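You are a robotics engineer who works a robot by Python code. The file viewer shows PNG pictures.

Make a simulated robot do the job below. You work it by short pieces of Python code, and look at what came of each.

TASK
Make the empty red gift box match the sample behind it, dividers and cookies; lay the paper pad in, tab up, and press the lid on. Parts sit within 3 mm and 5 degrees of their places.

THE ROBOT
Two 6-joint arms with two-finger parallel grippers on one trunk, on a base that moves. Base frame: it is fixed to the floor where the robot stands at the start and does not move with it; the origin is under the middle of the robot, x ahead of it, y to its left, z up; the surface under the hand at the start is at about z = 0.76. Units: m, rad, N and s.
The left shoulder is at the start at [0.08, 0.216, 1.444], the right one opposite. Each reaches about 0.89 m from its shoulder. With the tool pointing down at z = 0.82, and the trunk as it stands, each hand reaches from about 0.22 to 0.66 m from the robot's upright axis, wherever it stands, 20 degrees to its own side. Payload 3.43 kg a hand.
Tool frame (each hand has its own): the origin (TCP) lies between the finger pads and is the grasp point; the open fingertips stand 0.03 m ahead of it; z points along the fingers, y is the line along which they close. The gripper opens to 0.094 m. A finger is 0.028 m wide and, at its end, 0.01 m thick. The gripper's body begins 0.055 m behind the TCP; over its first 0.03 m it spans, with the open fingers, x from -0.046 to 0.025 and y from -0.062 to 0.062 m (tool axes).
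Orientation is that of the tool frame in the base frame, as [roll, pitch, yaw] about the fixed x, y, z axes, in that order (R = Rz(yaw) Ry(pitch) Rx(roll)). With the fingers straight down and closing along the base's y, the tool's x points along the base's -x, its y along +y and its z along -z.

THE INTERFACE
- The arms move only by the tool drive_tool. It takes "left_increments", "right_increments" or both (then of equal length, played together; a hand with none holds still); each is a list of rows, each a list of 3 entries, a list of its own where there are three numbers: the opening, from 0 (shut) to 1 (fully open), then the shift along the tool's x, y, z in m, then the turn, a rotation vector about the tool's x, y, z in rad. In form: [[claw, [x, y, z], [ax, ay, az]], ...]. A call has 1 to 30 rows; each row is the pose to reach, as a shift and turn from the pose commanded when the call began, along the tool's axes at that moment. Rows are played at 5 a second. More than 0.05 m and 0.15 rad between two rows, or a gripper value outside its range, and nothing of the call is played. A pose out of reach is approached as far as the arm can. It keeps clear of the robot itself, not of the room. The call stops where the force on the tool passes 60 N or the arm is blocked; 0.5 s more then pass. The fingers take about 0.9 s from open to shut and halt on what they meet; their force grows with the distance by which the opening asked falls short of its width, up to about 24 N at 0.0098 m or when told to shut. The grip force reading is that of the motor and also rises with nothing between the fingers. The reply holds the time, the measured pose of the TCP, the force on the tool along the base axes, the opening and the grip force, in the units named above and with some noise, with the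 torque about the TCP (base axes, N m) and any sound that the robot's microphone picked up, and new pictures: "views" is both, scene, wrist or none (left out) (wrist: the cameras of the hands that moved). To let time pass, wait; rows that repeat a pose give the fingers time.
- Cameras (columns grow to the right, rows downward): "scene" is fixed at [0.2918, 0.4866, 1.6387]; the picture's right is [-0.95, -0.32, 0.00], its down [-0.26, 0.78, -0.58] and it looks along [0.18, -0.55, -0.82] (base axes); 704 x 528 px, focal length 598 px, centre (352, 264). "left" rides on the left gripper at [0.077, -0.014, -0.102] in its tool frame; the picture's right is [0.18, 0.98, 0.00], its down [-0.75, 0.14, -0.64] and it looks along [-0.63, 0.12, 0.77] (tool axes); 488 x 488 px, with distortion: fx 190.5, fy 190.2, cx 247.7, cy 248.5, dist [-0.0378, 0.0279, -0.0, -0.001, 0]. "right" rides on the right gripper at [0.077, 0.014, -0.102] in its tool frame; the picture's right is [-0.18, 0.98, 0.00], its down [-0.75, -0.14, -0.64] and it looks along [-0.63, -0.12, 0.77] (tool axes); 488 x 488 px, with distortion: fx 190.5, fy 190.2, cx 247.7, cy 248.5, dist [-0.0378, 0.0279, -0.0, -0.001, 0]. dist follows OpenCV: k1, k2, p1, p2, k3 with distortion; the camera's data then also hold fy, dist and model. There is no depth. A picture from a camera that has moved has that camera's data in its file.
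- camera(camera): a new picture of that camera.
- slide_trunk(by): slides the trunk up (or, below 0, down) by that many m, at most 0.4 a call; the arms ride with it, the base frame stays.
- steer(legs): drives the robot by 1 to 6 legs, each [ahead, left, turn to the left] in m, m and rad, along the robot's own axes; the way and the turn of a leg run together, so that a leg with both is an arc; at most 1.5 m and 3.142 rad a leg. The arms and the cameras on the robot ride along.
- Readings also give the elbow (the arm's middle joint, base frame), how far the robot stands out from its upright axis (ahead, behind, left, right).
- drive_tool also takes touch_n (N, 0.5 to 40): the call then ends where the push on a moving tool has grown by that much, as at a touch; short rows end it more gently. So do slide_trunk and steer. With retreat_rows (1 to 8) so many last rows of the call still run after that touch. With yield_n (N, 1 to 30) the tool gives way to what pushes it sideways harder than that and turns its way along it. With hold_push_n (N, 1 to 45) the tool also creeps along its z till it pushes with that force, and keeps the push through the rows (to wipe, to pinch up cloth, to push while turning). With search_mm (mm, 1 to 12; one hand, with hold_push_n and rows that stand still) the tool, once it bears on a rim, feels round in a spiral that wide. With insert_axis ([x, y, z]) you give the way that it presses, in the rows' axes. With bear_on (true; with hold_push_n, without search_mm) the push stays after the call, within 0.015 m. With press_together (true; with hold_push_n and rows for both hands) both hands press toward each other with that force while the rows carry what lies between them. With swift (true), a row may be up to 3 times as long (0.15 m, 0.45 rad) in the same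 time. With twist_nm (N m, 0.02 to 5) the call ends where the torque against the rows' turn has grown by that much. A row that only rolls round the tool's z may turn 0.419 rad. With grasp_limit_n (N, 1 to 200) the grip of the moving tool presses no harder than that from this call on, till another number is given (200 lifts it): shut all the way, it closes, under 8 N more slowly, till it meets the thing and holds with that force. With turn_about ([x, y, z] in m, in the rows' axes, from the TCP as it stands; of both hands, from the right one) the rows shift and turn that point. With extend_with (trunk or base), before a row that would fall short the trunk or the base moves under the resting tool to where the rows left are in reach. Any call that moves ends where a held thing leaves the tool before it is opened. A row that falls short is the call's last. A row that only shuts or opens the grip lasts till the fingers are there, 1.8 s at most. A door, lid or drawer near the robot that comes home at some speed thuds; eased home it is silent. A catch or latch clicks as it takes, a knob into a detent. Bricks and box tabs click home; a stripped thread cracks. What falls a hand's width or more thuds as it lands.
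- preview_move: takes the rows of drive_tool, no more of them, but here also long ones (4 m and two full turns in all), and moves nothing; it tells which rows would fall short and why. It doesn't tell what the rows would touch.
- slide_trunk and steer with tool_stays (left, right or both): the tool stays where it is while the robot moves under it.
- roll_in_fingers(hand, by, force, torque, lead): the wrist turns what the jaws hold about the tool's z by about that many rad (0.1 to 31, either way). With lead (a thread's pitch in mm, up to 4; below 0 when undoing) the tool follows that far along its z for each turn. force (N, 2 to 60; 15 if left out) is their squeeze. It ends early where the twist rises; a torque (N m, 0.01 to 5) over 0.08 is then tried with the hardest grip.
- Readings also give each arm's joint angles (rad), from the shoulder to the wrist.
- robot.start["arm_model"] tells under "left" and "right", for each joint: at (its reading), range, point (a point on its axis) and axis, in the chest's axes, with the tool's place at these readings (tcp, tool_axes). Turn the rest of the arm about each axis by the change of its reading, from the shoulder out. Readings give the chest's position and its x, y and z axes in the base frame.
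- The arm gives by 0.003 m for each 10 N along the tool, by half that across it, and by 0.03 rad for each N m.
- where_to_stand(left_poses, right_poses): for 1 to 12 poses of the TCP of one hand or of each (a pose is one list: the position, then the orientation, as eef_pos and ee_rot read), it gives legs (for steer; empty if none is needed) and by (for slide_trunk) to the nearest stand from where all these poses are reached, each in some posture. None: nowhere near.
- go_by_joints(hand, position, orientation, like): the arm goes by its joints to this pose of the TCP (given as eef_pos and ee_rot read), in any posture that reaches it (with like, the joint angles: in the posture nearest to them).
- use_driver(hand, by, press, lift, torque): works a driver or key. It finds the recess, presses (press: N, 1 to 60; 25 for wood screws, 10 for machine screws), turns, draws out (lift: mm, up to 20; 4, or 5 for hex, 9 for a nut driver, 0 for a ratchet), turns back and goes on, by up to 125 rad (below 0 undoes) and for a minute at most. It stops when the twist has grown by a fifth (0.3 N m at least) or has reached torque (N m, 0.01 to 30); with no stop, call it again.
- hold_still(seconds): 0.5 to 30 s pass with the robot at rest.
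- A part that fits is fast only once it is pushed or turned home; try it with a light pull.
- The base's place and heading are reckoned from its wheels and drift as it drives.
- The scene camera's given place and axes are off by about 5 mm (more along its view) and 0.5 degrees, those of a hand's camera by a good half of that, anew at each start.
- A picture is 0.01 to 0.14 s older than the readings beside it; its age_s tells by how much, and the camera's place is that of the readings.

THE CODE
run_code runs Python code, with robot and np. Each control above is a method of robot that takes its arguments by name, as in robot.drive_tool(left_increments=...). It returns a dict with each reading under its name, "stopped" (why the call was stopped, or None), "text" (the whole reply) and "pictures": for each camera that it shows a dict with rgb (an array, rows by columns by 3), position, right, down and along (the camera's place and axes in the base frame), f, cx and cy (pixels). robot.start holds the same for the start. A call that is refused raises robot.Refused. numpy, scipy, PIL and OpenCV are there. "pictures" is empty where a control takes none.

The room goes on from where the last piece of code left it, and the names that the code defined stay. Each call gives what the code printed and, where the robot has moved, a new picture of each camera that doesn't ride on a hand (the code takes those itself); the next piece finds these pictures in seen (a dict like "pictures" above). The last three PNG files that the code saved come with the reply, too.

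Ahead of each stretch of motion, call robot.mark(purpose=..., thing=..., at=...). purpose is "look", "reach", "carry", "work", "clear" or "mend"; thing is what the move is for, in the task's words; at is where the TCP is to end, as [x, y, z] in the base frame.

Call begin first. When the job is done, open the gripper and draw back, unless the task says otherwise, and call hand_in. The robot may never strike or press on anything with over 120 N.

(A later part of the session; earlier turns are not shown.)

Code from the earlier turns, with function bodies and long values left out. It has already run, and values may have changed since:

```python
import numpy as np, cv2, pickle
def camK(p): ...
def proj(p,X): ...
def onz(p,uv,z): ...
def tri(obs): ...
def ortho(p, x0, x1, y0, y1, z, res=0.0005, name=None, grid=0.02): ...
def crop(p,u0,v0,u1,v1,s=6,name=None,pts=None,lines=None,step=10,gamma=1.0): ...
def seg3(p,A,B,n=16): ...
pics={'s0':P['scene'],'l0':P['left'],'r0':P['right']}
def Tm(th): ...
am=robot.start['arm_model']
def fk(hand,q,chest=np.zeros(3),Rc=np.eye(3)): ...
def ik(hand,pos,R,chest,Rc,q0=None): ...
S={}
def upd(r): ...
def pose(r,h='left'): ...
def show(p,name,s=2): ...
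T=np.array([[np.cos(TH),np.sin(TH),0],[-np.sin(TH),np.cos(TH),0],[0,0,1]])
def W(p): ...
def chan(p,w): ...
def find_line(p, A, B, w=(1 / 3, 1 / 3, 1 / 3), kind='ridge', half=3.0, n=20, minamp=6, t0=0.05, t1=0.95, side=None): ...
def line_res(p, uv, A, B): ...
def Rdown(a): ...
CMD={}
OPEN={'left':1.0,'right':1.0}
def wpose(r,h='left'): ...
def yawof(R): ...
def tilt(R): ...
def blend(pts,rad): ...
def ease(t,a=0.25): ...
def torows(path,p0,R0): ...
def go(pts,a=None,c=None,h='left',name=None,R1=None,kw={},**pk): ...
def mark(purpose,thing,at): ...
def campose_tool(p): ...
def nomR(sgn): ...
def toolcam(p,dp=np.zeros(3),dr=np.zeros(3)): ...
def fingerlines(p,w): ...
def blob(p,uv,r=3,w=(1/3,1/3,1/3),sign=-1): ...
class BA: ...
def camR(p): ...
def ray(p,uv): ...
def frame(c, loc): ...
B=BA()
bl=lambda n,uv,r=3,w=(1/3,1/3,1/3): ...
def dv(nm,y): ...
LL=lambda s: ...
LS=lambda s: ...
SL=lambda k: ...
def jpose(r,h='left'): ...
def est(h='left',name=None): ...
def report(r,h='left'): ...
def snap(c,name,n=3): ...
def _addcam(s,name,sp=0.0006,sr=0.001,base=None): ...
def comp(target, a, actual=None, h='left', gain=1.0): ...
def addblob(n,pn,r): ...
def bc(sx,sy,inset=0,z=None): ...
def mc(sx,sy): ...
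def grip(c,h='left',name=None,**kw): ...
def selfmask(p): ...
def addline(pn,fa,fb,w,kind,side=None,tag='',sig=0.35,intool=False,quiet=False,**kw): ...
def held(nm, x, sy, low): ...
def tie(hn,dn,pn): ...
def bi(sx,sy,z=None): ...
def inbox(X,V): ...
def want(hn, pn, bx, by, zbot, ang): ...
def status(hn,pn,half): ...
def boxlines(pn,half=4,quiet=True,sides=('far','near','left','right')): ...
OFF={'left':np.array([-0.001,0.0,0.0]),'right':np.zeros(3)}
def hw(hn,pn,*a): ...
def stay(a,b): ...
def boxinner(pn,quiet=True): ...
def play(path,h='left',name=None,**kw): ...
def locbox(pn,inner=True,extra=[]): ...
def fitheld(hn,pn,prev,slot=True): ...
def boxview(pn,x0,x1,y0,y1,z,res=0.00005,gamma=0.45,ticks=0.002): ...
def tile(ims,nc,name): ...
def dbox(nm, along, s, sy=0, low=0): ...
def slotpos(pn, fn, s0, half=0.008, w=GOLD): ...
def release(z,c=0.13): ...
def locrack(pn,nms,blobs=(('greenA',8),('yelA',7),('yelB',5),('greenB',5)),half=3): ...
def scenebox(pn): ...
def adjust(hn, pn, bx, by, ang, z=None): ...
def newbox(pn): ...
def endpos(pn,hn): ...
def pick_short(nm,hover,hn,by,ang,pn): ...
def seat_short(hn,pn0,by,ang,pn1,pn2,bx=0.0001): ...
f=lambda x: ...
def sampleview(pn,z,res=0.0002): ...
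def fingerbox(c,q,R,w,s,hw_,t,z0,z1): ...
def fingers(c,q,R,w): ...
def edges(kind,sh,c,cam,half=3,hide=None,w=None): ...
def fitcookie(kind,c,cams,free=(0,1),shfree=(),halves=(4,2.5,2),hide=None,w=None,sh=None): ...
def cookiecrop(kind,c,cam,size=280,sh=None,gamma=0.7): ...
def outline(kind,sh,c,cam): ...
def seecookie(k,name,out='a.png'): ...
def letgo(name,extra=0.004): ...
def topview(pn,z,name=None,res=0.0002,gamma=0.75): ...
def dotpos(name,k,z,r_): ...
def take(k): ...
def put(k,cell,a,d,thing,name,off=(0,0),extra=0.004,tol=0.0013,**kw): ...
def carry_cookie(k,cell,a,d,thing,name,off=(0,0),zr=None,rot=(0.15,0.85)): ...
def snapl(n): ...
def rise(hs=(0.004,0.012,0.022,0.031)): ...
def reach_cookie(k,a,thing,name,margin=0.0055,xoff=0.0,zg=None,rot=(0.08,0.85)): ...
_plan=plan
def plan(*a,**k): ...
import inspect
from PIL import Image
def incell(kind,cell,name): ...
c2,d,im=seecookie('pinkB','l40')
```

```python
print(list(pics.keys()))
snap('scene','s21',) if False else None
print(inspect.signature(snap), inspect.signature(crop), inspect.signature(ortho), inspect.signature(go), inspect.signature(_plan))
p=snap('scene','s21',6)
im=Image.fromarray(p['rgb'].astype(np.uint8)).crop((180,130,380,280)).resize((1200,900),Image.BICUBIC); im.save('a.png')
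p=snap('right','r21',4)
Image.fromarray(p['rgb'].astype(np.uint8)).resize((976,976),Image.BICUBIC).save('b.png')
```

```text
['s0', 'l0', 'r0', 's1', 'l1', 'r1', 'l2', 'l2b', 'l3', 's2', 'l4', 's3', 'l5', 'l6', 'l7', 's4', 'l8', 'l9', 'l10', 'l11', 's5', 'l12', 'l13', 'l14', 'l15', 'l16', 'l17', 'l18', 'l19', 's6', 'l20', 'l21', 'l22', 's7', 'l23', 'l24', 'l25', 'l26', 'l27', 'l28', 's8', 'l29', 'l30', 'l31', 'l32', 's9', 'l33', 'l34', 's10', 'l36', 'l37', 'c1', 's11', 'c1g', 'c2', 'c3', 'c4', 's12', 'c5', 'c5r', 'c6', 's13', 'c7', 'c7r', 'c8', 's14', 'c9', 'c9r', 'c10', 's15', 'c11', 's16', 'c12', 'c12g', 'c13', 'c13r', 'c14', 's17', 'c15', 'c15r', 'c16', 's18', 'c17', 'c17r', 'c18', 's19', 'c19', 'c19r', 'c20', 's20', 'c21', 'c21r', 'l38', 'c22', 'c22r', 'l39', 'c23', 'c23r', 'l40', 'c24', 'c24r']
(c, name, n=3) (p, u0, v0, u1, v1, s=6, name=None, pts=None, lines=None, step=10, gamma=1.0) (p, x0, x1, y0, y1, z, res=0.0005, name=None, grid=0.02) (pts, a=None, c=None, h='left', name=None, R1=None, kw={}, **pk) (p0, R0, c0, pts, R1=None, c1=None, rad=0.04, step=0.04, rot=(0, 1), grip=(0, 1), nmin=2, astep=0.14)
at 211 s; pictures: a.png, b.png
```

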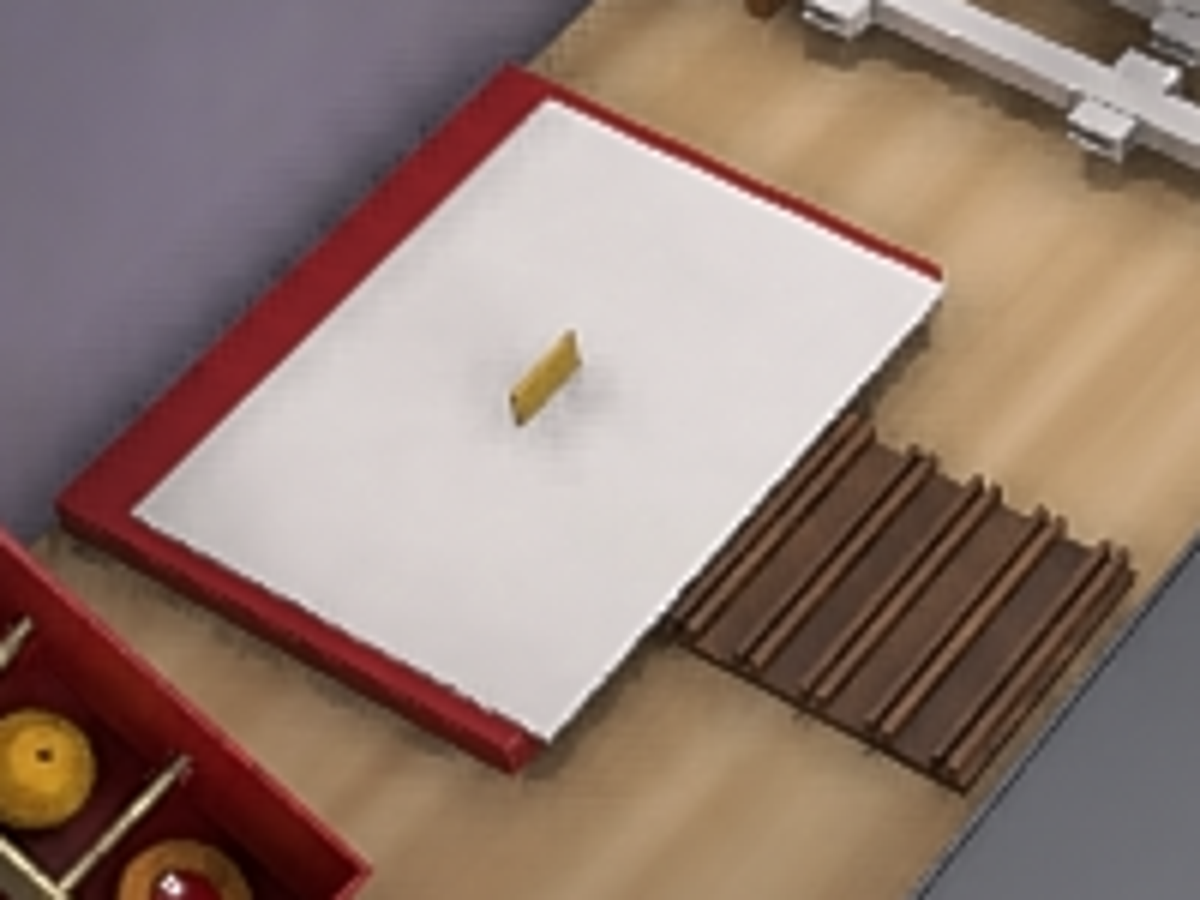

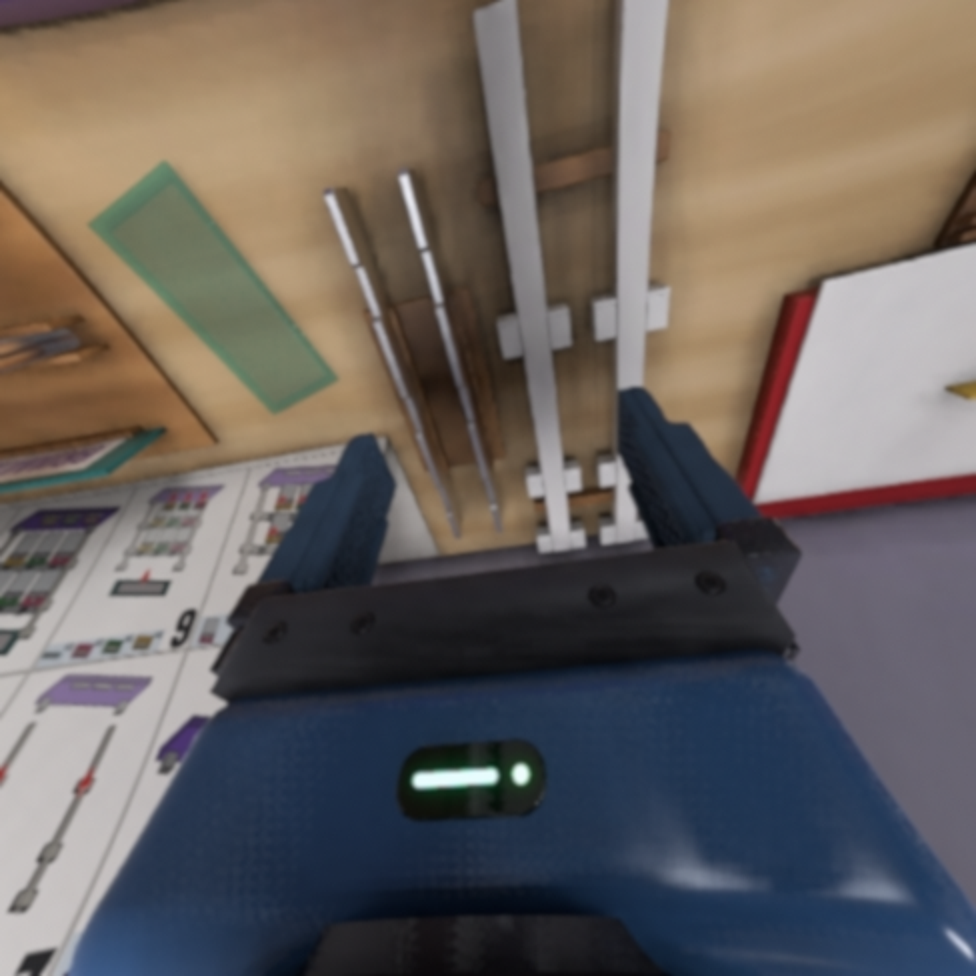

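```python
for k,v in S.items():
    if k not in('pictures','text'): print(k,np.round(v,4) if not isinstance(v,(str,type(None),dict)) else v)
print(S['text'][:3000])
for h in('left','right'):
    print(h,[ (np.round(j['range'],2).tolist()) for j in robot.start['arm_model'][h]['joints']] if 'joints' in robot.start['arm_model'][h] else robot.start['arm_model'][h])
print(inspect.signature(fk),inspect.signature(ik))
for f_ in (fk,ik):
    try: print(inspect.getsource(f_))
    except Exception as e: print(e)
```

```text
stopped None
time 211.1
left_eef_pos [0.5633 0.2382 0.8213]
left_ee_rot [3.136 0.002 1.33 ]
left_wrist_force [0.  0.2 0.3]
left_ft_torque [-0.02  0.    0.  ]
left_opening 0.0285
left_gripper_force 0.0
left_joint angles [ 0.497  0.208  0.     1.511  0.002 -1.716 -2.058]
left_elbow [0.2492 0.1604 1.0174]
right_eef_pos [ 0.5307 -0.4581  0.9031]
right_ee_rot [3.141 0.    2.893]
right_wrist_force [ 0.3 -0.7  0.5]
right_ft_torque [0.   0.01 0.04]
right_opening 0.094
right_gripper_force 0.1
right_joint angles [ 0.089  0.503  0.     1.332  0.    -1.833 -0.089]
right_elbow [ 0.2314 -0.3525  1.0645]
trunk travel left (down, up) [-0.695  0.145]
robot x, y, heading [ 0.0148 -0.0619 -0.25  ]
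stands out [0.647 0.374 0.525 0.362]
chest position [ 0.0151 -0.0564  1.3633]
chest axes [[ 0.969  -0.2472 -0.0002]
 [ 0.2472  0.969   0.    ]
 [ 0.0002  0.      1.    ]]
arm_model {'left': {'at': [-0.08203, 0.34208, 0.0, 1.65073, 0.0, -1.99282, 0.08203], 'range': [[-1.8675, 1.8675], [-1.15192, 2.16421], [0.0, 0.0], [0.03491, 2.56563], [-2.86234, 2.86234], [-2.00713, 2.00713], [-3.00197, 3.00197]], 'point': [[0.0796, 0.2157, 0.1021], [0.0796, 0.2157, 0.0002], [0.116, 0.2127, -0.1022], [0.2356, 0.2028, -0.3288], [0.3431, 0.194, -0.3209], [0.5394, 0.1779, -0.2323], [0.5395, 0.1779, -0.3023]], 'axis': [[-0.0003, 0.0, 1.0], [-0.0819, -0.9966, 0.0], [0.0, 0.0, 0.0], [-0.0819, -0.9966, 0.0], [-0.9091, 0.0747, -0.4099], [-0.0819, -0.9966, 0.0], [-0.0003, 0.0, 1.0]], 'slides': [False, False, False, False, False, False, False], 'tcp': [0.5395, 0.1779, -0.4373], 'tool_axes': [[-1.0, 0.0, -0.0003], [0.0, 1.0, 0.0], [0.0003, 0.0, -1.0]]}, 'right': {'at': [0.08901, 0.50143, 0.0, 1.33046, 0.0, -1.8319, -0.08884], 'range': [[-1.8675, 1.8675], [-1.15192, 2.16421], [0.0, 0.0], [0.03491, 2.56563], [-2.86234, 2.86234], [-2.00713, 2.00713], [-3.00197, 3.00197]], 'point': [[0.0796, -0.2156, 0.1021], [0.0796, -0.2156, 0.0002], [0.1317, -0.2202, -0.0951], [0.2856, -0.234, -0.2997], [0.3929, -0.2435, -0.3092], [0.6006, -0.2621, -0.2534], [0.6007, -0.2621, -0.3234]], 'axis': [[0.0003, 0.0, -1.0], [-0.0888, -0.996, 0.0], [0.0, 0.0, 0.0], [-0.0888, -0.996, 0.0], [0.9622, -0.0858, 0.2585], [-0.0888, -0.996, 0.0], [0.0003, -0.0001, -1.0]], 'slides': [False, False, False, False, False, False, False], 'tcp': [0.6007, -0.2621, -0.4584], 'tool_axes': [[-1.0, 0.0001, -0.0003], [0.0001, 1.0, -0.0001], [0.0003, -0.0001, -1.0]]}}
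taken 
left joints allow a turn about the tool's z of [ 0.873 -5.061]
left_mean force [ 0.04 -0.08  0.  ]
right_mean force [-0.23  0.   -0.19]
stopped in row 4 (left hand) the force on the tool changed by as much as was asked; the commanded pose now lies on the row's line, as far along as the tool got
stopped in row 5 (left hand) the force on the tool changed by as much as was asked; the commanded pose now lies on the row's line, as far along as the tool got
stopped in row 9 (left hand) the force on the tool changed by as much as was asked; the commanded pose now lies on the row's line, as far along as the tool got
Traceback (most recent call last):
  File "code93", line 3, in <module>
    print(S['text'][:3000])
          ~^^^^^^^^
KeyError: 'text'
at 211 s; pictures: none, as the robot has not moved
```

```python
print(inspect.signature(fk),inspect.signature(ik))
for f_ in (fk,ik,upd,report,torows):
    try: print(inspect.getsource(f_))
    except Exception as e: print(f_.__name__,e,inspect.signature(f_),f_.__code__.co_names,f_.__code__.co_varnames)
print(T, OFF, CMD.keys(), OPEN)
import dis
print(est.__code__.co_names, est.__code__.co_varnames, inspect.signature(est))
Image.fromarray(np.hstack([pics['l38']['rgb'],pics['l2']['rgb']]).astype(np.uint8)).resize((1464,732)).save('a.png')
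```

```text
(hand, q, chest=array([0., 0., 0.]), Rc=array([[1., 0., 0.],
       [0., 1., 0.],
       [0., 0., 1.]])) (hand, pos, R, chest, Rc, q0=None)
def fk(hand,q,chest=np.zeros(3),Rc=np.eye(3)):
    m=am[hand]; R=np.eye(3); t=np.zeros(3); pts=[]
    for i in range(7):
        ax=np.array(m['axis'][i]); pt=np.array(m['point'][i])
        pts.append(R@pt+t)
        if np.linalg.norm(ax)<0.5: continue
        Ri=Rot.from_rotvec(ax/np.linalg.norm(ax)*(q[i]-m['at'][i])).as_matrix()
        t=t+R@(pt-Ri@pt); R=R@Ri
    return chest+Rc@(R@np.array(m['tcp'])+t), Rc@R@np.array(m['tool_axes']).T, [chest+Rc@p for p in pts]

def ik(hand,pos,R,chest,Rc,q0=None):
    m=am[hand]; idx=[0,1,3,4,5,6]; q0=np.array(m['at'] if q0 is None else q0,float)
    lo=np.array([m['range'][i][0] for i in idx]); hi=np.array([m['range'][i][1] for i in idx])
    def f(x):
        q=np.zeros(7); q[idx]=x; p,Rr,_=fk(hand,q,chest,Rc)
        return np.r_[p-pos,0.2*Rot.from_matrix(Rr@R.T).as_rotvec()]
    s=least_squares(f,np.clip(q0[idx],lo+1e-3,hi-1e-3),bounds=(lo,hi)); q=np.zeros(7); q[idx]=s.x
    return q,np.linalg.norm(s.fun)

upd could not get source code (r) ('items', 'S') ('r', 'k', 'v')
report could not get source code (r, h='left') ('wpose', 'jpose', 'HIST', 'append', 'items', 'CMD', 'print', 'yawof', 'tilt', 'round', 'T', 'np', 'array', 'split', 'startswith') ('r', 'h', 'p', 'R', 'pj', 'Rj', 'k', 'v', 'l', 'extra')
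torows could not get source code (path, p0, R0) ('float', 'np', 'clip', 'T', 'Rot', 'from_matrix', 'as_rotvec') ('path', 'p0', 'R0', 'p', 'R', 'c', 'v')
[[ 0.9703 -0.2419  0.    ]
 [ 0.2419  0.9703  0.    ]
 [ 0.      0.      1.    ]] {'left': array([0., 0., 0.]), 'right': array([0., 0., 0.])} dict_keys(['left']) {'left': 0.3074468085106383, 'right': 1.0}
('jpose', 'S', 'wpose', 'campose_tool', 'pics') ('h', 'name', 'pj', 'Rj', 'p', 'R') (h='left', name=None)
at 211 s; pictures: a.png
```

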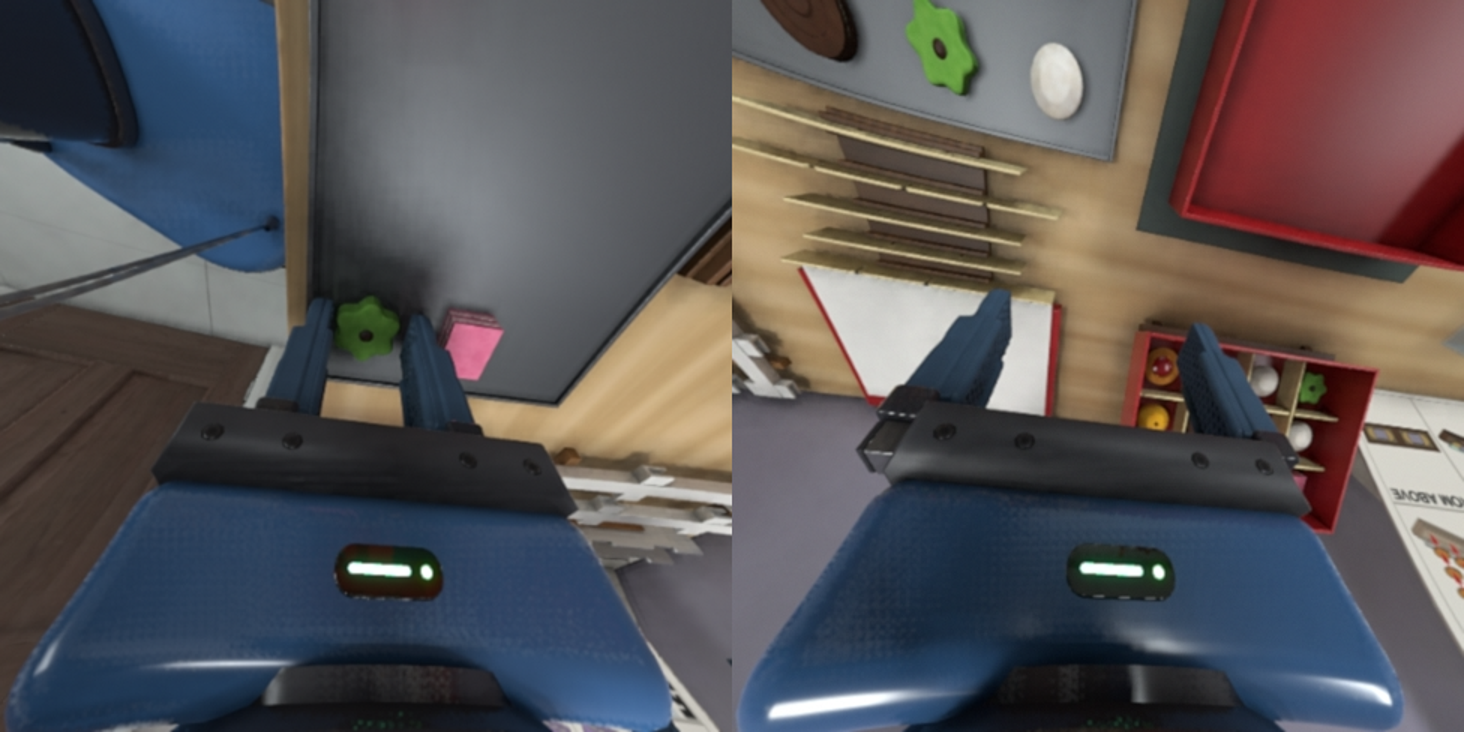

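```python
chest0=T.T@np.array(S['chest position']) ; Rc0=T.T@np.array(S['chest axes']).T
print(chest0,Rc0.round(3))
p,R,_=fk('left',np.array(S['left_joint angles']),chest0,Rc0); print(p)
if abs(p[0]-0.489)>0.01:
    chest0=T@np.array(S['chest position']); Rc0=T@np.array(S['chest axes']).T
    print(chest0,Rc0.round(3)); p,R,_=fk('left',np.array(S['left_joint angles']),chest0,Rc0); print(p)
def chk(h,pos,R,ch):
    q,e=ik(h,np.array(pos),R,ch,Rc0,q0=[0,0.5,0,1.3,0,-1.8,0])
    rg=np.array(am[h]['range']); m=np.minimum(q-rg[:,0],rg[:,1]-q); m[2]=9
    return e,q,m
poses=[('left',(0.7045,-0.0235,0.81),90),('left',(0.7045,-0.0235,0.87),90),('left',(0.4327,0.2845,0.88),90),('left',(0.4327,0.2845,0.82),90),
('left',(0.718,0.108,0.793),270),('right',(0.718,-0.155,0.793),90),('left',(0.4327,0.416,0.87),270),('right',(0.4327,0.153,0.87),90),('right',(0.4327,0.153,0.83),90),('left',(0.489,0.368,0.866),90)]
for cz in(1.33,1.31,1.29,1.27,1.25):
    print('chest',cz)
    for h,pos,a in poses:
        e,q,m=chk(h,pos,Rdown(a),np.r_[chest0[:2],cz])
        print('   ',h,pos,a,'err %.4f'%e,q.round(2),'min margin',m.min().round(2),m.argmin()+1)
```

```text
[ 0.001  -0.0584  1.3633] [[ 0.88   0.474  0.   ]
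 [-0.474  0.88  -0.   ]
 [-0.     0.     1.   ]]
[0.6048 0.0946 0.8219]
[ 0.0283 -0.0511  1.3633] [[ 1.     0.005  0.   ]
 [-0.005  1.     0.   ]
 [-0.     0.     1.   ]]
[0.4896 0.3674 0.8219]
chest 1.33
    left (0.7045, -0.0235, 0.81) 90 err 0.0113 [-0.3   1.    0.    0.22  0.   -1.18 -1.27] min margin 0.18 4
    left (0.7045, -0.0235, 0.87) 90 err 0.0000 [-0.3   0.92  0.    0.56  0.   -1.48 -1.27] min margin 0.52 4
    left (0.4327, 0.2845, 0.88) 90 err 0.0090 [ 0.36  0.    0.    2.04 -0.   -2.01 -1.93] min margin 0.0 6
    left (0.4327, 0.2845, 0.82) 90 err 0.0000 [ 0.36 -0.02  0.    1.89 -0.   -1.87 -1.93] min margin 0.14 6
    left (0.718, 0.108, 0.793) 270 err 0.0088 [-0.09  0.97  0.    0.22 -0.   -1.16  1.66] min margin 0.18 4
    right (0.718, -0.155, 0.793) 90 err 0.0154 [-0.19  0.97  0.    0.22  0.   -1.14  1.75] min margin 0.18 4
    left (0.4327, 0.416, 0.87) 270 err 0.0000 [ 0.67  0.19  0.    1.8  -0.   -1.98  0.91] min margin 0.02 6
    right (0.4327, 0.153, 0.87) 90 err 0.0000 [-0.92  0.53  0.    1.28  0.   -1.81  2.48] min margin 0.2 6
    right (0.4327, 0.153, 0.83) 90 err 0.0000 [-0.92  0.52  0.    1.17  0.   -1.69  2.48] min margin 0.32 6
    left (0.489, 0.368, 0.866) 90 err 0.0000 [ 0.5   0.24  0.    1.71 -0.   -1.95 -2.06] min margin 0.05 6
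chest 1.31
    left (0.7045, -0.0235, 0.81) 90 err 0.0047 [-0.3   1.03  0.    0.22  0.   -1.23 -1.27] min margin 0.18 4
    left (0.7045, -0.0235, 0.87) 90 err 0.0000 [-0.3   0.9   0.    0.67  0.   -1.57 -1.27] min margin 0.44 6
    left (0.4327, 0.2845, 0.88) 90 err 0.0200 [ 0.36 -0.01  0.    2.1  -0.   -2.01 -1.93] min margin 0.0 6
    left (0.4327, 0.2845, 0.82) 90 err 0.0000 [ 0.36 -0.01  0.    1.94 -0.   -1.93 -1.93] min margin 0.08 6
    left (0.718, 0.108, 0.793) 270 err 0.0018 [-0.09  1.    0.    0.22 -0.   -1.21  1.66] min margin 0.18 4
    right (0.718, -0.155, 0.793) 90 err 0.0085 [-0.19  1.    0.    0.22  0.   -1.19  1.75] min margin 0.18 4
    left (0.4327, 0.416, 0.87) 270 err 0.0072 [ 0.67  0.19  0.    1.85 -0.   -2.01  0.91] min margin 0.0 6
    right (0.4327, 0.153, 0.87) 90 err 0.0000 [-0.92  0.54  0.    1.33  0.   -1.87  2.48] min margin 0.14 6
    right (0.4327, 0.153, 0.83) 90 err 0.0000 [-0.92  0.52  0.    1.23  0.   -1.75  2.48] min margin 0.26 6
    left (0.489, 0.368, 0.866) 90 err 0.0008 [ 0.5   0.26  0.    1.75 -0.   -2.01 -2.06] min margin 0.0 6
chest 1.29
    left (0.7045, -0.0235, 0.81) 90 err 0.0000 [-0.3   0.98  0.    0.37  0.   -1.35 -1.27] min margin 0.33 4
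    left (0.7045, -0.0235, 0.87) 90 err 0.0000 [-0.3   0.89  0.    0.75  0.   -1.64 -1.27] min margin 0.37 6
    left (0.4327, 0.2845, 0.88) 90 err 0.0310 [ 0.36 -0.01  0.    2.15 -0.   -2.01 -1.93] min margin 0.0 6
    left (0.4327, 0.2845, 0.82) 90 err 0.0000 [ 0.36  0.01  0.    1.98 -0.   -1.99 -1.93] min margin 0.01 6
    left (0.718, 0.108, 0.793) 270 err 0.0000 [-0.09  0.89  0.    0.49 -0.   -1.39  1.66] min margin 0.46 4
    right (0.718, -0.155, 0.793) 90 err 0.0020 [-0.19  1.03  0.    0.22  0.   -1.24  1.75] min margin 0.18 4
    left (0.4327, 0.416, 0.87) 270 err 0.0186 [ 0.67  0.18  0.    1.9  -0.   -2.01  0.91] min margin 0.0 6
    right (0.4327, 0.153, 0.87) 90 err 0.0000 [-0.92  0.55  0.    1.37  0.   -1.92  2.48] min margin 0.08 6
    right (0.4327, 0.153, 0.83) 90 err 0.0000 [-0.92  0.53  0.    1.28  0.   -1.81  2.48] min margin 0.2 6
    left (0.489, 0.368, 0.866) 90 err 0.0124 [ 0.5   0.25  0.    1.81 -0.   -2.01 -2.06] min margin 0.0 6
chest 1.27
    left (0.7045, -0.0235, 0.81) 90 err 0.0000 [-0.3   0.92  0.    0.56  0.   -1.48 -1.27] min margin 0.52 4
    left (0.7045, -0.0235, 0.87) 90 err 0.0000 [-0.3   0.89  0.    0.81  0.   -1.7  -1.27] min margin 0.31 6
    left (0.4327, 0.2845, 0.88) 90 err 0.0418 [ 0.36 -0.02  0.    2.2  -0.   -2.01 -1.93] min margin 0.0 6
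    left (0.4327, 0.2845, 0.82) 90 err 0.0090 [ 0.36  0.    0.    2.04 -0.   -2.01 -1.93] min margin 0.0 6
    left (0.718, 0.108, 0.793) 270 err 0.0000 [-0.09  0.86  0.    0.64 -0.   -1.49  1.66] min margin 0.52 6
    right (0.718, -0.155, 0.793) 90 err 0.0000 [-0.19  0.94  0.    0.47  0.   -1.41  1.75] min margin 0.44 4
    left (0.4327, 0.416, 0.87) 270 err 0.0298 [ 0.67  0.18  0.    1.95 -0.   -2.01  0.91] min margin 0.0 6
    right (0.4327, 0.153, 0.87) 90 err 0.0000 [-0.92  0.56  0.    1.41  0.   -1.98  2.48] min margin 0.03 6
    right (0.4327, 0.153, 0.83) 90 err 0.0000 [-0.92  0.54  0.    1.33  0.   -1.87  2.48] min margin 0.14 6
    left (0.489, 0.368, 0.866) 90 err 0.0238 [ 0.5   0.25  0.    1.86 -0.   -2.01 -2.06] min margin 0.0 6
chest 1.25
    left (0.7045, -0.0235, 0.81) 90 err 0.0000 [-0.3   0.9   0.    0.67  0.   -1.57 -1.27] min margin 0.44 6
    left (0.7045, -0.0235, 0.87) 90 err 0.0000 [-0.3   0.89  0.    0.87  0.   -1.76 -1.27] min margin 0.25 6
    left (0.4327, 0.2845, 0.88) 90 err 0.0525 [ 0.36 -0.02  0.    2.25 -0.   -2.01 -1.93] min margin 0.0 6
    left (0.4327, 0.2845, 0.82) 90 err 0.0200 [ 0.36 -0.01  0.    2.1  -0.   -2.01 -1.93] min margin 0.0 6
    left (0.718, 0.108, 0.793) 270 err 0.0000 [-0.09  0.84  0.    0.74 -0.   -1.57  1.66] min margin 0.44 6
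    right (0.718, -0.155, 0.793) 90 err 0.0000 [-0.19  0.9   0.    0.61  0.   -1.51  1.75] min margin 0.49 6
    left (0.4327, 0.416, 0.87) 270 err 0.0408 [ 0.67  0.18  0.    2.   -0.   -2.01  0.91] min margin 0.0 6
    right (0.4327, 0.153, 0.87) 90 err 0.0048 [-0.92  0.58  0.    1.45  0.   -2.01  2.48] min margin 0.0 6
    right (0.4327, 0.153, 0.83) 90 err 0.0000 [-0.92  0.55  0.    1.37  0.   -1.92  2.48] min margin 0.08 6
    left (0.489, 0.368, 0.866) 90 err 0.0349 [ 0.5   0.24  0.    1.91 -0.   -2.01 -2.06] min margin 0.0 6
at 211 s; pictures: none, as the robot has not moved
```

```python
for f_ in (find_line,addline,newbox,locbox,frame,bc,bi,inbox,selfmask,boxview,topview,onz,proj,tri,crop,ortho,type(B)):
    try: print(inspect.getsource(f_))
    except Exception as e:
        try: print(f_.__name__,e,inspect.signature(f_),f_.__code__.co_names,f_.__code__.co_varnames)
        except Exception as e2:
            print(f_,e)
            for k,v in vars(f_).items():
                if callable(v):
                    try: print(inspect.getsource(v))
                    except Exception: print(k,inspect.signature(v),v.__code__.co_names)
print({k:np.round(v,4) for k,v in B.vals().items() if not k[0] in 'lcs' or len(k)>5})
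```

```text
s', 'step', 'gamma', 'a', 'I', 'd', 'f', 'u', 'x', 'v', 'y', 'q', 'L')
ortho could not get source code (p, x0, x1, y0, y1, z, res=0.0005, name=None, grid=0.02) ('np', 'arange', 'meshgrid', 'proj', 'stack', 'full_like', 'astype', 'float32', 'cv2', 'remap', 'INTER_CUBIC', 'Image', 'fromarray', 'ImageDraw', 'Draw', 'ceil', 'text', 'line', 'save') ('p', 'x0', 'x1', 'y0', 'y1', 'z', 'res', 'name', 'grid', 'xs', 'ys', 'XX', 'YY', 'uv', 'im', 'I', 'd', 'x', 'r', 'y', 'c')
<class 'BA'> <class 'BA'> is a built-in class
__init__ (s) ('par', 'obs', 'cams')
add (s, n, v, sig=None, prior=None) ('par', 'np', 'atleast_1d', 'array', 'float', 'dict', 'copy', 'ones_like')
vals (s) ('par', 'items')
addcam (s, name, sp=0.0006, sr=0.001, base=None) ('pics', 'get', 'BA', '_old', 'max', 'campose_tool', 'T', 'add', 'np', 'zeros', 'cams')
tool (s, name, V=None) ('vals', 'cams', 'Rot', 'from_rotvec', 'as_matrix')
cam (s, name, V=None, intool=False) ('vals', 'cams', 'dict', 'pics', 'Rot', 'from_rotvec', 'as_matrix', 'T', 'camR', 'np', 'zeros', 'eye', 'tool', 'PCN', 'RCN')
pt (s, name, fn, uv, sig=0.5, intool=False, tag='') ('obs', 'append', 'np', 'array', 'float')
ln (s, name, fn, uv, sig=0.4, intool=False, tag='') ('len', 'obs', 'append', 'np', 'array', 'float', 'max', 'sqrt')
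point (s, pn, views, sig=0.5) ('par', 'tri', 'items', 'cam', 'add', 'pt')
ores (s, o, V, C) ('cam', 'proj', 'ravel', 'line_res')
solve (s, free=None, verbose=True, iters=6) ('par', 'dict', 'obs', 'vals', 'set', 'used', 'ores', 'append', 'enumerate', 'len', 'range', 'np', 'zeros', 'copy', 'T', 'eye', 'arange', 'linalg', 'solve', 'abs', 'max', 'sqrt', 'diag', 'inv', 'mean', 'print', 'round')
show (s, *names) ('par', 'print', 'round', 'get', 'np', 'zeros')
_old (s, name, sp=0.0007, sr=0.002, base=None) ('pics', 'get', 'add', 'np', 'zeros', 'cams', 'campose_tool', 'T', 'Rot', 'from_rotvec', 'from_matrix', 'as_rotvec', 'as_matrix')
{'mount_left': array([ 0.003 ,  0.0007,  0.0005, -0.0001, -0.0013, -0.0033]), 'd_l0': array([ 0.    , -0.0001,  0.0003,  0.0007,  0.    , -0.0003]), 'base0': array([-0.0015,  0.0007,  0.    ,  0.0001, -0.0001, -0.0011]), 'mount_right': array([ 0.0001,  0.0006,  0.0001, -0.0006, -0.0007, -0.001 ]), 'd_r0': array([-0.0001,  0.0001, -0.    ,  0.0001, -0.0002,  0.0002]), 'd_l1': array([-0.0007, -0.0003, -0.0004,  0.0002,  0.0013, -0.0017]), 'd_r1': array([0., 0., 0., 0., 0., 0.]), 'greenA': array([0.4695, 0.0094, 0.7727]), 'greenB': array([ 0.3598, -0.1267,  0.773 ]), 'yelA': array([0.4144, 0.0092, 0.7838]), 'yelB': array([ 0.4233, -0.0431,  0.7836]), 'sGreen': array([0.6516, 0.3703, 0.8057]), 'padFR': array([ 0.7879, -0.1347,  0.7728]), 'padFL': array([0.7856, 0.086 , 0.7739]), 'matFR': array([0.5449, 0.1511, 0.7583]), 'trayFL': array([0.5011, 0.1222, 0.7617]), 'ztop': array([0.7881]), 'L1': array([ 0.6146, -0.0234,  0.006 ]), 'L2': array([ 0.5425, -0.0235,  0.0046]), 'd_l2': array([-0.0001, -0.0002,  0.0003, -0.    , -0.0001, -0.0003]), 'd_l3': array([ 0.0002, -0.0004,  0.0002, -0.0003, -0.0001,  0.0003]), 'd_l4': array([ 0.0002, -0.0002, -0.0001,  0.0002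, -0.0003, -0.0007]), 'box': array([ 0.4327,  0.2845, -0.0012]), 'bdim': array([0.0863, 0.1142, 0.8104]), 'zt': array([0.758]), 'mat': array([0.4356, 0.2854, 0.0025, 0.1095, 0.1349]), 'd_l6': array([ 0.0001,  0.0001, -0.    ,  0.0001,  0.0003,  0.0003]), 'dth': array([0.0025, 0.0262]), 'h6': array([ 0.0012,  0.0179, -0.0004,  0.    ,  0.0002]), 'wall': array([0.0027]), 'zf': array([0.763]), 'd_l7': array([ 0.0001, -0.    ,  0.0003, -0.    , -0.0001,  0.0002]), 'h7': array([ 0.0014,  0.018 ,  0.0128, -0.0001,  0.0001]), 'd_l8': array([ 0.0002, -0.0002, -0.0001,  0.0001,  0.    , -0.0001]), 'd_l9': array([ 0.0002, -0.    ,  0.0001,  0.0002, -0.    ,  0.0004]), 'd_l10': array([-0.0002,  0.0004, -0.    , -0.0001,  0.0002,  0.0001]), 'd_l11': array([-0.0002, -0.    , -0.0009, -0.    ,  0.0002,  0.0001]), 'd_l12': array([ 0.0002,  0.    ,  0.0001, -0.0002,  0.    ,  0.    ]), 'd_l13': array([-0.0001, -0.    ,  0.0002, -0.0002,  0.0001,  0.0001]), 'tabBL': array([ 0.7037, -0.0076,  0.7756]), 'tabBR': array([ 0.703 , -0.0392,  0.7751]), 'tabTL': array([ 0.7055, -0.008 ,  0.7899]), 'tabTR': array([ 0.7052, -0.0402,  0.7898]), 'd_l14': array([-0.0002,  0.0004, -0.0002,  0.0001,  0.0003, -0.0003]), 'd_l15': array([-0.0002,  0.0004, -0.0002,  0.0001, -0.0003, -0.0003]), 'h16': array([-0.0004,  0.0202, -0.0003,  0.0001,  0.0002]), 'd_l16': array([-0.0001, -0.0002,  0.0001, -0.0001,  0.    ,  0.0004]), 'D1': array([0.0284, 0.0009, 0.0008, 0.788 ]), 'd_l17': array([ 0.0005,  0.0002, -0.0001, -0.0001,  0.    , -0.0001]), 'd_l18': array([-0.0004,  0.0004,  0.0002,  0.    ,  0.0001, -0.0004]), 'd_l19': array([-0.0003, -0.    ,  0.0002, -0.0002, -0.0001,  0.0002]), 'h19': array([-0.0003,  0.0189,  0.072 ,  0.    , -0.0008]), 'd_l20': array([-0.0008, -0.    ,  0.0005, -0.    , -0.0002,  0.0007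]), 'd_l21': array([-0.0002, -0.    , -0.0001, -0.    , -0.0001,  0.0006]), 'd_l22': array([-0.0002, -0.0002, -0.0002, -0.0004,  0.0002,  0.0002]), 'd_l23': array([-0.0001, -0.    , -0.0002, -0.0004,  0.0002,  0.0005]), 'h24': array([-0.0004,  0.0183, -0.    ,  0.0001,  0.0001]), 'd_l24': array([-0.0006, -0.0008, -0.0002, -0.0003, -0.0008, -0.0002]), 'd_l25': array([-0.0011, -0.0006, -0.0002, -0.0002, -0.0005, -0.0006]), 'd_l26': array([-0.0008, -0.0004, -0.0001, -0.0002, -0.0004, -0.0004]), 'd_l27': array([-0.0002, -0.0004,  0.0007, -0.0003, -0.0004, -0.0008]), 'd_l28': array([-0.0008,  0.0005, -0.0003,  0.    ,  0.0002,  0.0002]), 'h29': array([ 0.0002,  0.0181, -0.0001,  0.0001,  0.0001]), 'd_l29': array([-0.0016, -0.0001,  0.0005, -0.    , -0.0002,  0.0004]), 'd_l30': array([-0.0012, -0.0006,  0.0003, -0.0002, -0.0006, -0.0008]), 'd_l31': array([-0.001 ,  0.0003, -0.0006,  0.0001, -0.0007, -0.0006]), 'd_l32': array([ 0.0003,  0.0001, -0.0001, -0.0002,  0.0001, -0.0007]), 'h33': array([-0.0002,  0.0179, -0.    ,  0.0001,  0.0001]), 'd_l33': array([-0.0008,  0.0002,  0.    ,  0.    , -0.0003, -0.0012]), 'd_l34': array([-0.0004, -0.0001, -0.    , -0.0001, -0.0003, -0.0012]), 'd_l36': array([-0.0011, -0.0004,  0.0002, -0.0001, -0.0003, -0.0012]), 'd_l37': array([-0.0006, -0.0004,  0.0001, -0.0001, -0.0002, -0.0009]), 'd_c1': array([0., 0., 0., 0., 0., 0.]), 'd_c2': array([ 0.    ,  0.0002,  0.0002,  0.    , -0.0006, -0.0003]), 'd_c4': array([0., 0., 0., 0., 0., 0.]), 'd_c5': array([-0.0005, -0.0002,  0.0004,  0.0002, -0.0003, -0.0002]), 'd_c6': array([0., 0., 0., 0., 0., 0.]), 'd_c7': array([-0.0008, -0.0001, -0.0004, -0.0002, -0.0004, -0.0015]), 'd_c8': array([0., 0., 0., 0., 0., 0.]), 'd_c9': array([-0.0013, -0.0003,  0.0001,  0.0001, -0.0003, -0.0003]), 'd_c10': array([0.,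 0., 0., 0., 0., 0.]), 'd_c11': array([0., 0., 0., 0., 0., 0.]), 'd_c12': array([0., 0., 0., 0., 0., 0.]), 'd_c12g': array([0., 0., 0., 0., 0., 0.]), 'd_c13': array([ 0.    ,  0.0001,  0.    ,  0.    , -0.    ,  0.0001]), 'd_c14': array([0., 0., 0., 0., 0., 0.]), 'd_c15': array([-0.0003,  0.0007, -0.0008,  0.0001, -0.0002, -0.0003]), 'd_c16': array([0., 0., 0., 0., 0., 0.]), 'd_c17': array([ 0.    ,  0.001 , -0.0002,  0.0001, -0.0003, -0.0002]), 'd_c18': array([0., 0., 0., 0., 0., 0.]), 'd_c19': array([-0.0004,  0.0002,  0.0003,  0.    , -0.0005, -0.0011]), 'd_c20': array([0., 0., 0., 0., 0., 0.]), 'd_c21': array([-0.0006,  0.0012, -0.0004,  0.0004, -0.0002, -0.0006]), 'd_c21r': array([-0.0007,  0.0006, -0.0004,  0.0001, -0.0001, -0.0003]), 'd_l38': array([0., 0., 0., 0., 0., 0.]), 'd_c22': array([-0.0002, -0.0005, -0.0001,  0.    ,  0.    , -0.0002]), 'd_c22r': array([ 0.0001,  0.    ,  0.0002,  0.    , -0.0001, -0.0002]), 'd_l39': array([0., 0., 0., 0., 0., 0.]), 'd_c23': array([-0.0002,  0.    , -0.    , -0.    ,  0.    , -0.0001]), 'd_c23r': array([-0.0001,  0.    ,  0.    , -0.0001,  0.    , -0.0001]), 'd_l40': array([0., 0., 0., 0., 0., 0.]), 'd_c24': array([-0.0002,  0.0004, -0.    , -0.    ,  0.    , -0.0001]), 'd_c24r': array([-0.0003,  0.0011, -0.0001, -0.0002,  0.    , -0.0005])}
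at 211 s; pictures: none, as the robot has not moved
```

```python
B.obs=[]; B.addcam('s21')
B.add('pad',[0.7045,-0.0245,0.005],[0.01,0.01,0.05]); B.add('pdim',[0.082,0.110],[0.005,0.005]); B.add('zpad',[0.7748],[0.001])
def pc(sx,sy,dz=0): return lambda V:frame(V['pad'],[sx*V['pdim'][0],sy*V['pdim'][1],V['zpad'][0]+dz])
def padlines(pn,half=3,sides=('far','near','left','right'),quiet=False):
    out=[]
    E={'far':((1,1),(1,-1)),'near':((-1,1),(-1,-1)),'left':((1,1),(-1,1)),'right':((1,-1),(-1,-1))}
    for s in sides:
        a,b=E[s]; out.append(addline(pn,pc(*a),pc(*b),(0,0.3,0.7),'edge',tag='pad'+s,half=half,n=30,quiet=quiet))
    return out
uvs=padlines('s21',4); B.solve(['pad','pdim']); B.obs=[]; uvs=padlines('s21',2); B.solve(['pad','pdim']); B.show('pad','pdim')
V=B.vals(); cam=B.cam('s21')
tabs=[proj(cam,V[k]) for k in('tabBL','tabBR','tabTL','tabTR')]
crop(pics['s21'],180,130,350,270,7,'a.png',pts=list(np.vstack(uvs))+tabs)
```

```text
s21 padfar 30 1.48 0.17
s21 padnear 30 1.41 0.18
s21 padleft 30 0.57 0.12
s21 padright 30 0.68 0.11
s21 padfar 30 0.02 0.05
s21 padnear 30 -0.01 0.08
s21 padleft 30 0.02 0.12
s21 padright 30 0.01 0.08
pad [701.2 -23.    9.3] +- [0.3 0.3 3.8]
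pdim [ 81.7 109.7] +- [0.3 0.3]
at 211 s; pictures: a.png
```

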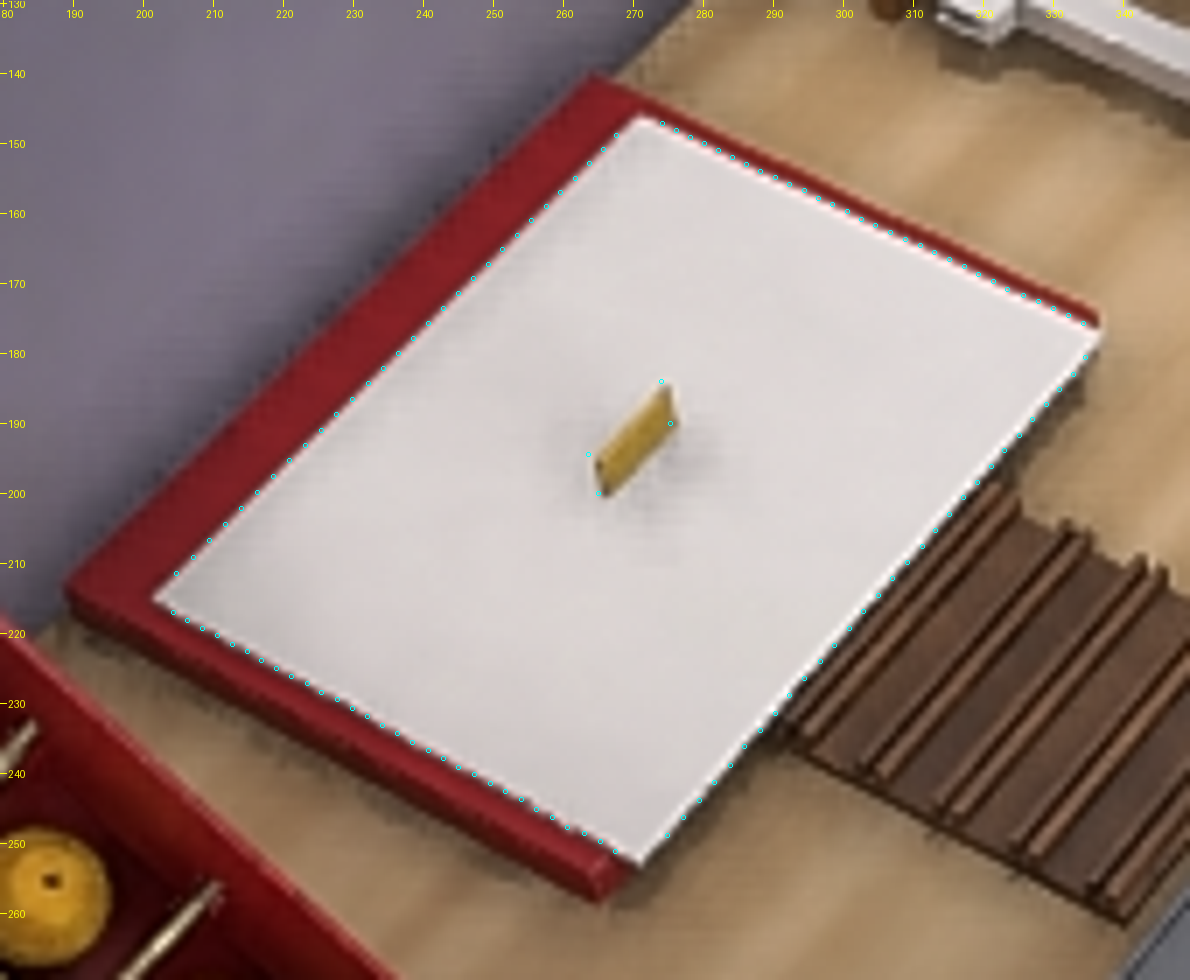

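```python
pr,Rr=est('right'); print(pr,yawof(Rr))
for cz in(1.30,1.293,1.285,1.28): print(cz,chk('right',pr,Rr,np.r_[chest0[:2],cz])[:2], chk('left',(0.7025,-0.0235,0.811),Rdown(90.5),np.r_[chest0[:2],cz])[:2])
path=rise(); p,R0,c0=path[-1]
Rp=Rdown(90.5); tp=np.array([0.7025,-0.0235,0.895])
path+=plan(p,R0,c0,[[p[0],p[1],0.885],[0.56,0.11,0.895],tp],Rp,0.022/0.094,rad=0.05)
print(len(path)); 
for q in path: print(q[0].round(3),end=' ')
r=robot.preview_move(left_increments=torows(path,*CMD['left'])); print(r['text'])
```

```text
[ 0.627  -0.3163  0.9046] 179.69264698445252
1.3 (np.float64(7.079368061367222e-11), array([ 0.0888,  0.542 ,  0.    ,  1.4653, -0.    , -2.0053, -0.0888])) (np.float64(4.482625849314849e-05), array([-0.301 ,  1.0406,  0.    ,  0.2174,  0.    , -1.258 , -1.2557]))
1.293 (np.float64(0.003733278956926741), array([ 0.0888,  0.5439,  0.    ,  1.4779, -0.    , -2.0071, -0.0888])) (np.float64(7.70026385396524e-12), array([-0.301 ,  0.9649,  0.    ,  0.3994,  0.    , -1.3644, -1.2557]))
1.285 (np.float64(0.008417075742169263), array([ 0.0888,  0.5455,  0.    ,  1.4923, -0.    , -2.0071, -0.0888])) (np.float64(3.165926303139556e-10), array([-0.301 ,  0.9363,  0.    ,  0.4838,  0.    , -1.4202, -1.2557]))
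1.28 (np.float64(0.011319049800336293), array([ 0.0888,  0.5466,  0.    ,  1.5015, -0.    , -2.0071, -0.0888])) (np.float64(1.0478912131505272e-11), array([-0.301 ,  0.9242,  0.    ,  0.5243,  0.    , -1.4486, -1.2557]))
20
[0.489 0.368 0.826] [0.489 0.368 0.834] [0.489 0.368 0.844] [0.489 0.368 0.852] [0.489 0.367 0.857] [0.49  0.362 0.871] [0.496 0.342 0.884] [0.505 0.308 0.887] [0.516 0.27  0.889] [0.526 0.231 0.89 ] [0.537 0.193 0.892] [0.548 0.155 0.893] [0.563 0.118 0.894] [0.587 0.086 0.895] [0.615 0.058 0.895] [0.644 0.031 0.895] [0.67  0.007 0.895] [ 0.688 -0.01   0.895] [ 0.699 -0.02   0.895] [ 0.702 -0.024  0.895] every row is in reach
at 211 s; pictures: scene
```

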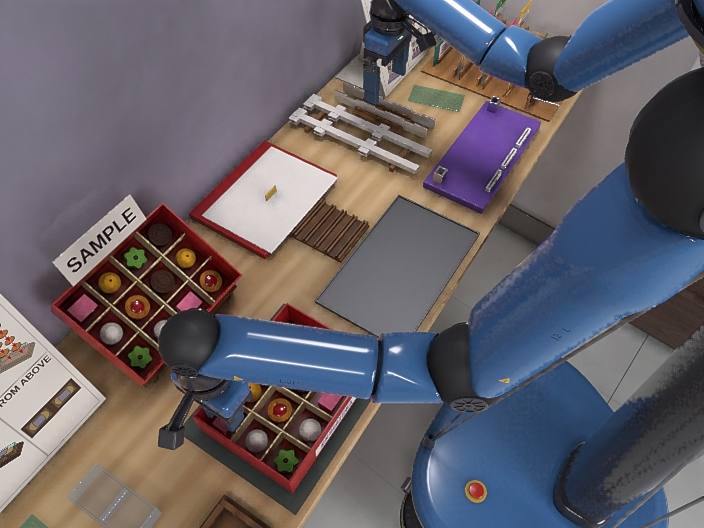

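```python
poses=[('left',(0.7025,-0.0235,0.811),90),('left',(0.7025,-0.0235,0.87),90),('left',(0.56,0.13,0.87),90),('left',(0.4327,0.2845,0.87),90),('left',(0.4327,0.2845,0.824),90),
('left',(0.716,0.108,0.793),270),('right',(0.716,-0.155,0.793),90),('left',(0.4327,0.416,0.865),270),('left',(0.5,0.25,0.865),270),('right',(0.5,-0.01,0.865),90),('right',(0.4327,0.153,0.865),90)]
for dx,dy in((0.085,0.0),(0.085,0.05),(0.10,0.05),(0.11,0.08)):
    print('shift',dx,dy)
    for h,pos,a in poses:
        e,q,m=chk(h,pos,Rdown(a),chest0+[dx,dy,0])
        print('   ',h,pos,a,'err %.4f'%e,q.round(2),'min margin',m.min().round(2),m.argmin()+1)
Image.fromarray(pics['s21']['rgb']).crop((380,180,704,528)).resize((972,1044),Image.BICUBIC).save('a.png')
tile_=np.hstack([pics[k]['rgb'] for k in('c22r','l39')]); Image.fromarray((255*(tile_/255.)**0.7).astype(np.uint8)).resize((1600,800),Image.BICUBIC).save('b.png')
```

```text
shift 0.085 0.0
    left (0.7025, -0.0235, 0.811) 90 err 0.0000 [-0.35  0.58  0.    0.91  0.   -1.49 -1.22] min margin 0.52 6
    left (0.7025, -0.0235, 0.87) 90 err 0.0000 [-0.35  0.55  0.    1.13  0.   -1.69 -1.22] min margin 0.32 6
    left (0.56, 0.13, 0.87) 90 err 0.0000 [-0.09  0.05  0.    1.86 -0.   -1.91 -1.48] min margin 0.09 6
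    left (0.4327, 0.2845, 0.87) 90 err 0.0000 [ 0.47 -0.22  0.    2.14 -0.   -1.92 -2.04] min margin 0.09 6
    left (0.4327, 0.2845, 0.824) 90 err 0.0000 [ 0.47 -0.24  0.    2.01 -0.   -1.77 -2.04] min margin 0.24 6
    left (0.716, 0.108, 0.793) 270 err 0.0000 [-0.1   0.52  0.    0.94 -0.   -1.47  1.68] min margin 0.54 6
    right (0.716, -0.155, 0.793) 90 err 0.0000 [-0.22  0.57  0.    0.86  0.   -1.43  1.78] min margin 0.57 6
    left (0.4327, 0.416, 0.865) 270 err 0.0000 [ 0.82 -0.01  0.    1.91 -0.   -1.9   0.76] min margin 0.1 6
    left (0.5, 0.25, 0.865) 270 err 0.0000 [ 0.28 -0.09  0.    2.   -0.   -1.91  1.3 ] min margin 0.1 6
    right (0.5, -0.01, 0.865) 90 err 0.0000 [-0.7   0.14  0.    1.74  0.   -1.88  2.27] min margin 0.13 6
    right (0.4327, 0.153, 0.865) 90 err 0.0000 [-1.06  0.37  0.    1.41  0.   -1.78  2.62] min margin 0.22 6
shift 0.085 0.05
    left (0.7025, -0.0235, 0.811) 90 err 0.0000 [-0.43  0.67  0.    0.75  0.   -1.42 -1.13] min margin 0.59 6
    left (0.7025, -0.0235, 0.87) 90 err 0.0000 [-0.43  0.62  0.    1.01  0.   -1.64 -1.13] min margin 0.37 6
    left (0.56, 0.13, 0.87) 90 err 0.0000 [-0.22  0.07  0.    1.83 -0.   -1.91 -1.34] min margin 0.1 6
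    left (0.4327, 0.2845, 0.87) 90 err 0.0000 [ 0.29 -0.28  0.    2.18 -0.   -1.91 -1.86] min margin 0.1 6
    left (0.4327, 0.2845, 0.824) 90 err 0.0000 [ 0.29 -0.3   0.    2.05 -0.   -1.76 -1.86] min margin 0.25 6
    left (0.716, 0.108, 0.793) 270 err 0.0000 [-0.2   0.55  0.    0.89 -0.   -1.44  1.77] min margin 0.56 6
    right (0.716, -0.155, 0.793) 90 err 0.0000 [-0.12  0.53  0.    0.92  0.   -1.46  1.69] min margin 0.55 6
    left (0.4327, 0.416, 0.865) 270 err 0.0000 [ 0.71 -0.1   0.    2.01 -0.   -1.91  0.87] min margin 0.1 6
    left (0.5, 0.25, 0.865) 270 err 0.0000 [ 0.12 -0.11  0.    2.02 -0.   -1.91  1.45] min margin 0.1 6
    right (0.5, -0.01, 0.865) 90 err 0.0000 [-0.6   0.06  0.    1.84  0.   -1.9   2.16] min margin 0.11 6
    right (0.4327, 0.153, 0.865) 90 err 0.0000 [-1.    0.25  0.    1.59  0.   -1.84  2.56] min margin 0.17 6
shift 0.1 0.05
    left (0.7025, -0.0235, 0.811) 90 err 0.0000 [-0.44  0.6   0.    0.87  0.   -1.47 -1.12] min margin 0.54 6
    left (0.7025, -0.0235, 0.87) 90 err 0.0000 [-0.44  0.57  0.    1.1   0.   -1.67 -1.12] min margin 0.33 6
    left (0.56, 0.13, 0.87) 90 err 0.0000 [-0.23  0.03  0.    1.88 -0.   -1.92 -1.34] min margin 0.09 6
    left (0.4327, 0.2845, 0.87) 90 err 0.0000 [ 0.31 -0.32  0.    2.22 -0.   -1.9  -1.88] min margin 0.11 6
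    left (0.4327, 0.2845, 0.824) 90 err 0.0000 [ 0.31 -0.34  0.    2.09 -0.   -1.75 -1.88] min margin 0.26 6
    left (0.716, 0.108, 0.793) 270 err 0.0000 [-0.2   0.49  0.    0.99 -0.   -1.49  1.78] min margin 0.52 6
    right (0.716, -0.155, 0.793) 90 err 0.0000 [-0.13  0.48  0.    1.02  0.   -1.5   1.69] min margin 0.51 6
    left (0.4327, 0.416, 0.865) 270 err 0.0000 [ 0.74 -0.13  0.    2.04 -0.   -1.91  0.84] min margin 0.1 6
    left (0.5, 0.25, 0.865) 270 err 0.0000 [ 0.13 -0.15  0.    2.06 -0.   -1.91  1.45] min margin 0.1 6
    right (0.5, -0.01, 0.865) 90 err 0.0000 [-0.62  0.03  0.    1.87  0.   -1.9   2.19] min margin 0.11 6
    right (0.4327, 0.153, 0.865) 90 err 0.0000 [-1.03  0.23  0.    1.62  0.   -1.85  2.59] min margin 0.16 6
shift 0.11 0.08
    left (0.7025, -0.0235, 0.811) 90 err 0.0000 [-0.5   0.62  0.    0.83  0.   -1.45 -1.06] min margin 0.56 6
    left (0.7025, -0.0235, 0.87) 90 err 0.0000 [-0.5   0.59  0.    1.07  0.   -1.66 -1.06] min margin 0.35 6
    left (0.56, 0.13, 0.87) 90 err 0.0000 [-0.32  0.03  0.    1.89  0.   -1.92 -1.25] min margin 0.09 6
    left (0.4327, 0.2845, 0.87) 90 err 0.0000 [ 0.19 -0.37  0.    2.25 -0.   -1.88 -1.76] min margin 0.12 6
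    left (0.4327, 0.2845, 0.824) 90 err 0.0000 [ 0.19 -0.39  0.    2.12 -0.   -1.73 -1.76] min margin 0.27 6
    left (0.716, 0.108, 0.793) 270 err 0.0000 [-0.26  0.48  0.    1.01  0.   -1.49  1.84] min margin 0.52 6
    right (0.716, -0.155, 0.793) 90 err 0.0000 [-0.07  0.43  0.    1.1   0.   -1.52  1.64] min margin 0.48 6
    left (0.4327, 0.416, 0.865) 270 err 0.0000 [ 0.68 -0.21  0.    2.11 -0.   -1.9   0.89] min margin 0.1 6
    left (0.5, 0.25, 0.865) 270 err 0.0000 [ 0.03 -0.19  0.    2.09 -0.   -1.91  1.55] min margin 0.1 6
    right (0.5, -0.01, 0.865) 90 err 0.0000 [-0.56 -0.04  0.    1.95  0.   -1.91  2.13] min margin 0.1 6
    right (0.4327, 0.153, 0.865) 90 err 0.0000 [-1.01  0.14  0.    1.73  0.   -1.88  2.58] min margin 0.13 6
at 211 s; pictures: a.png, b.png
```

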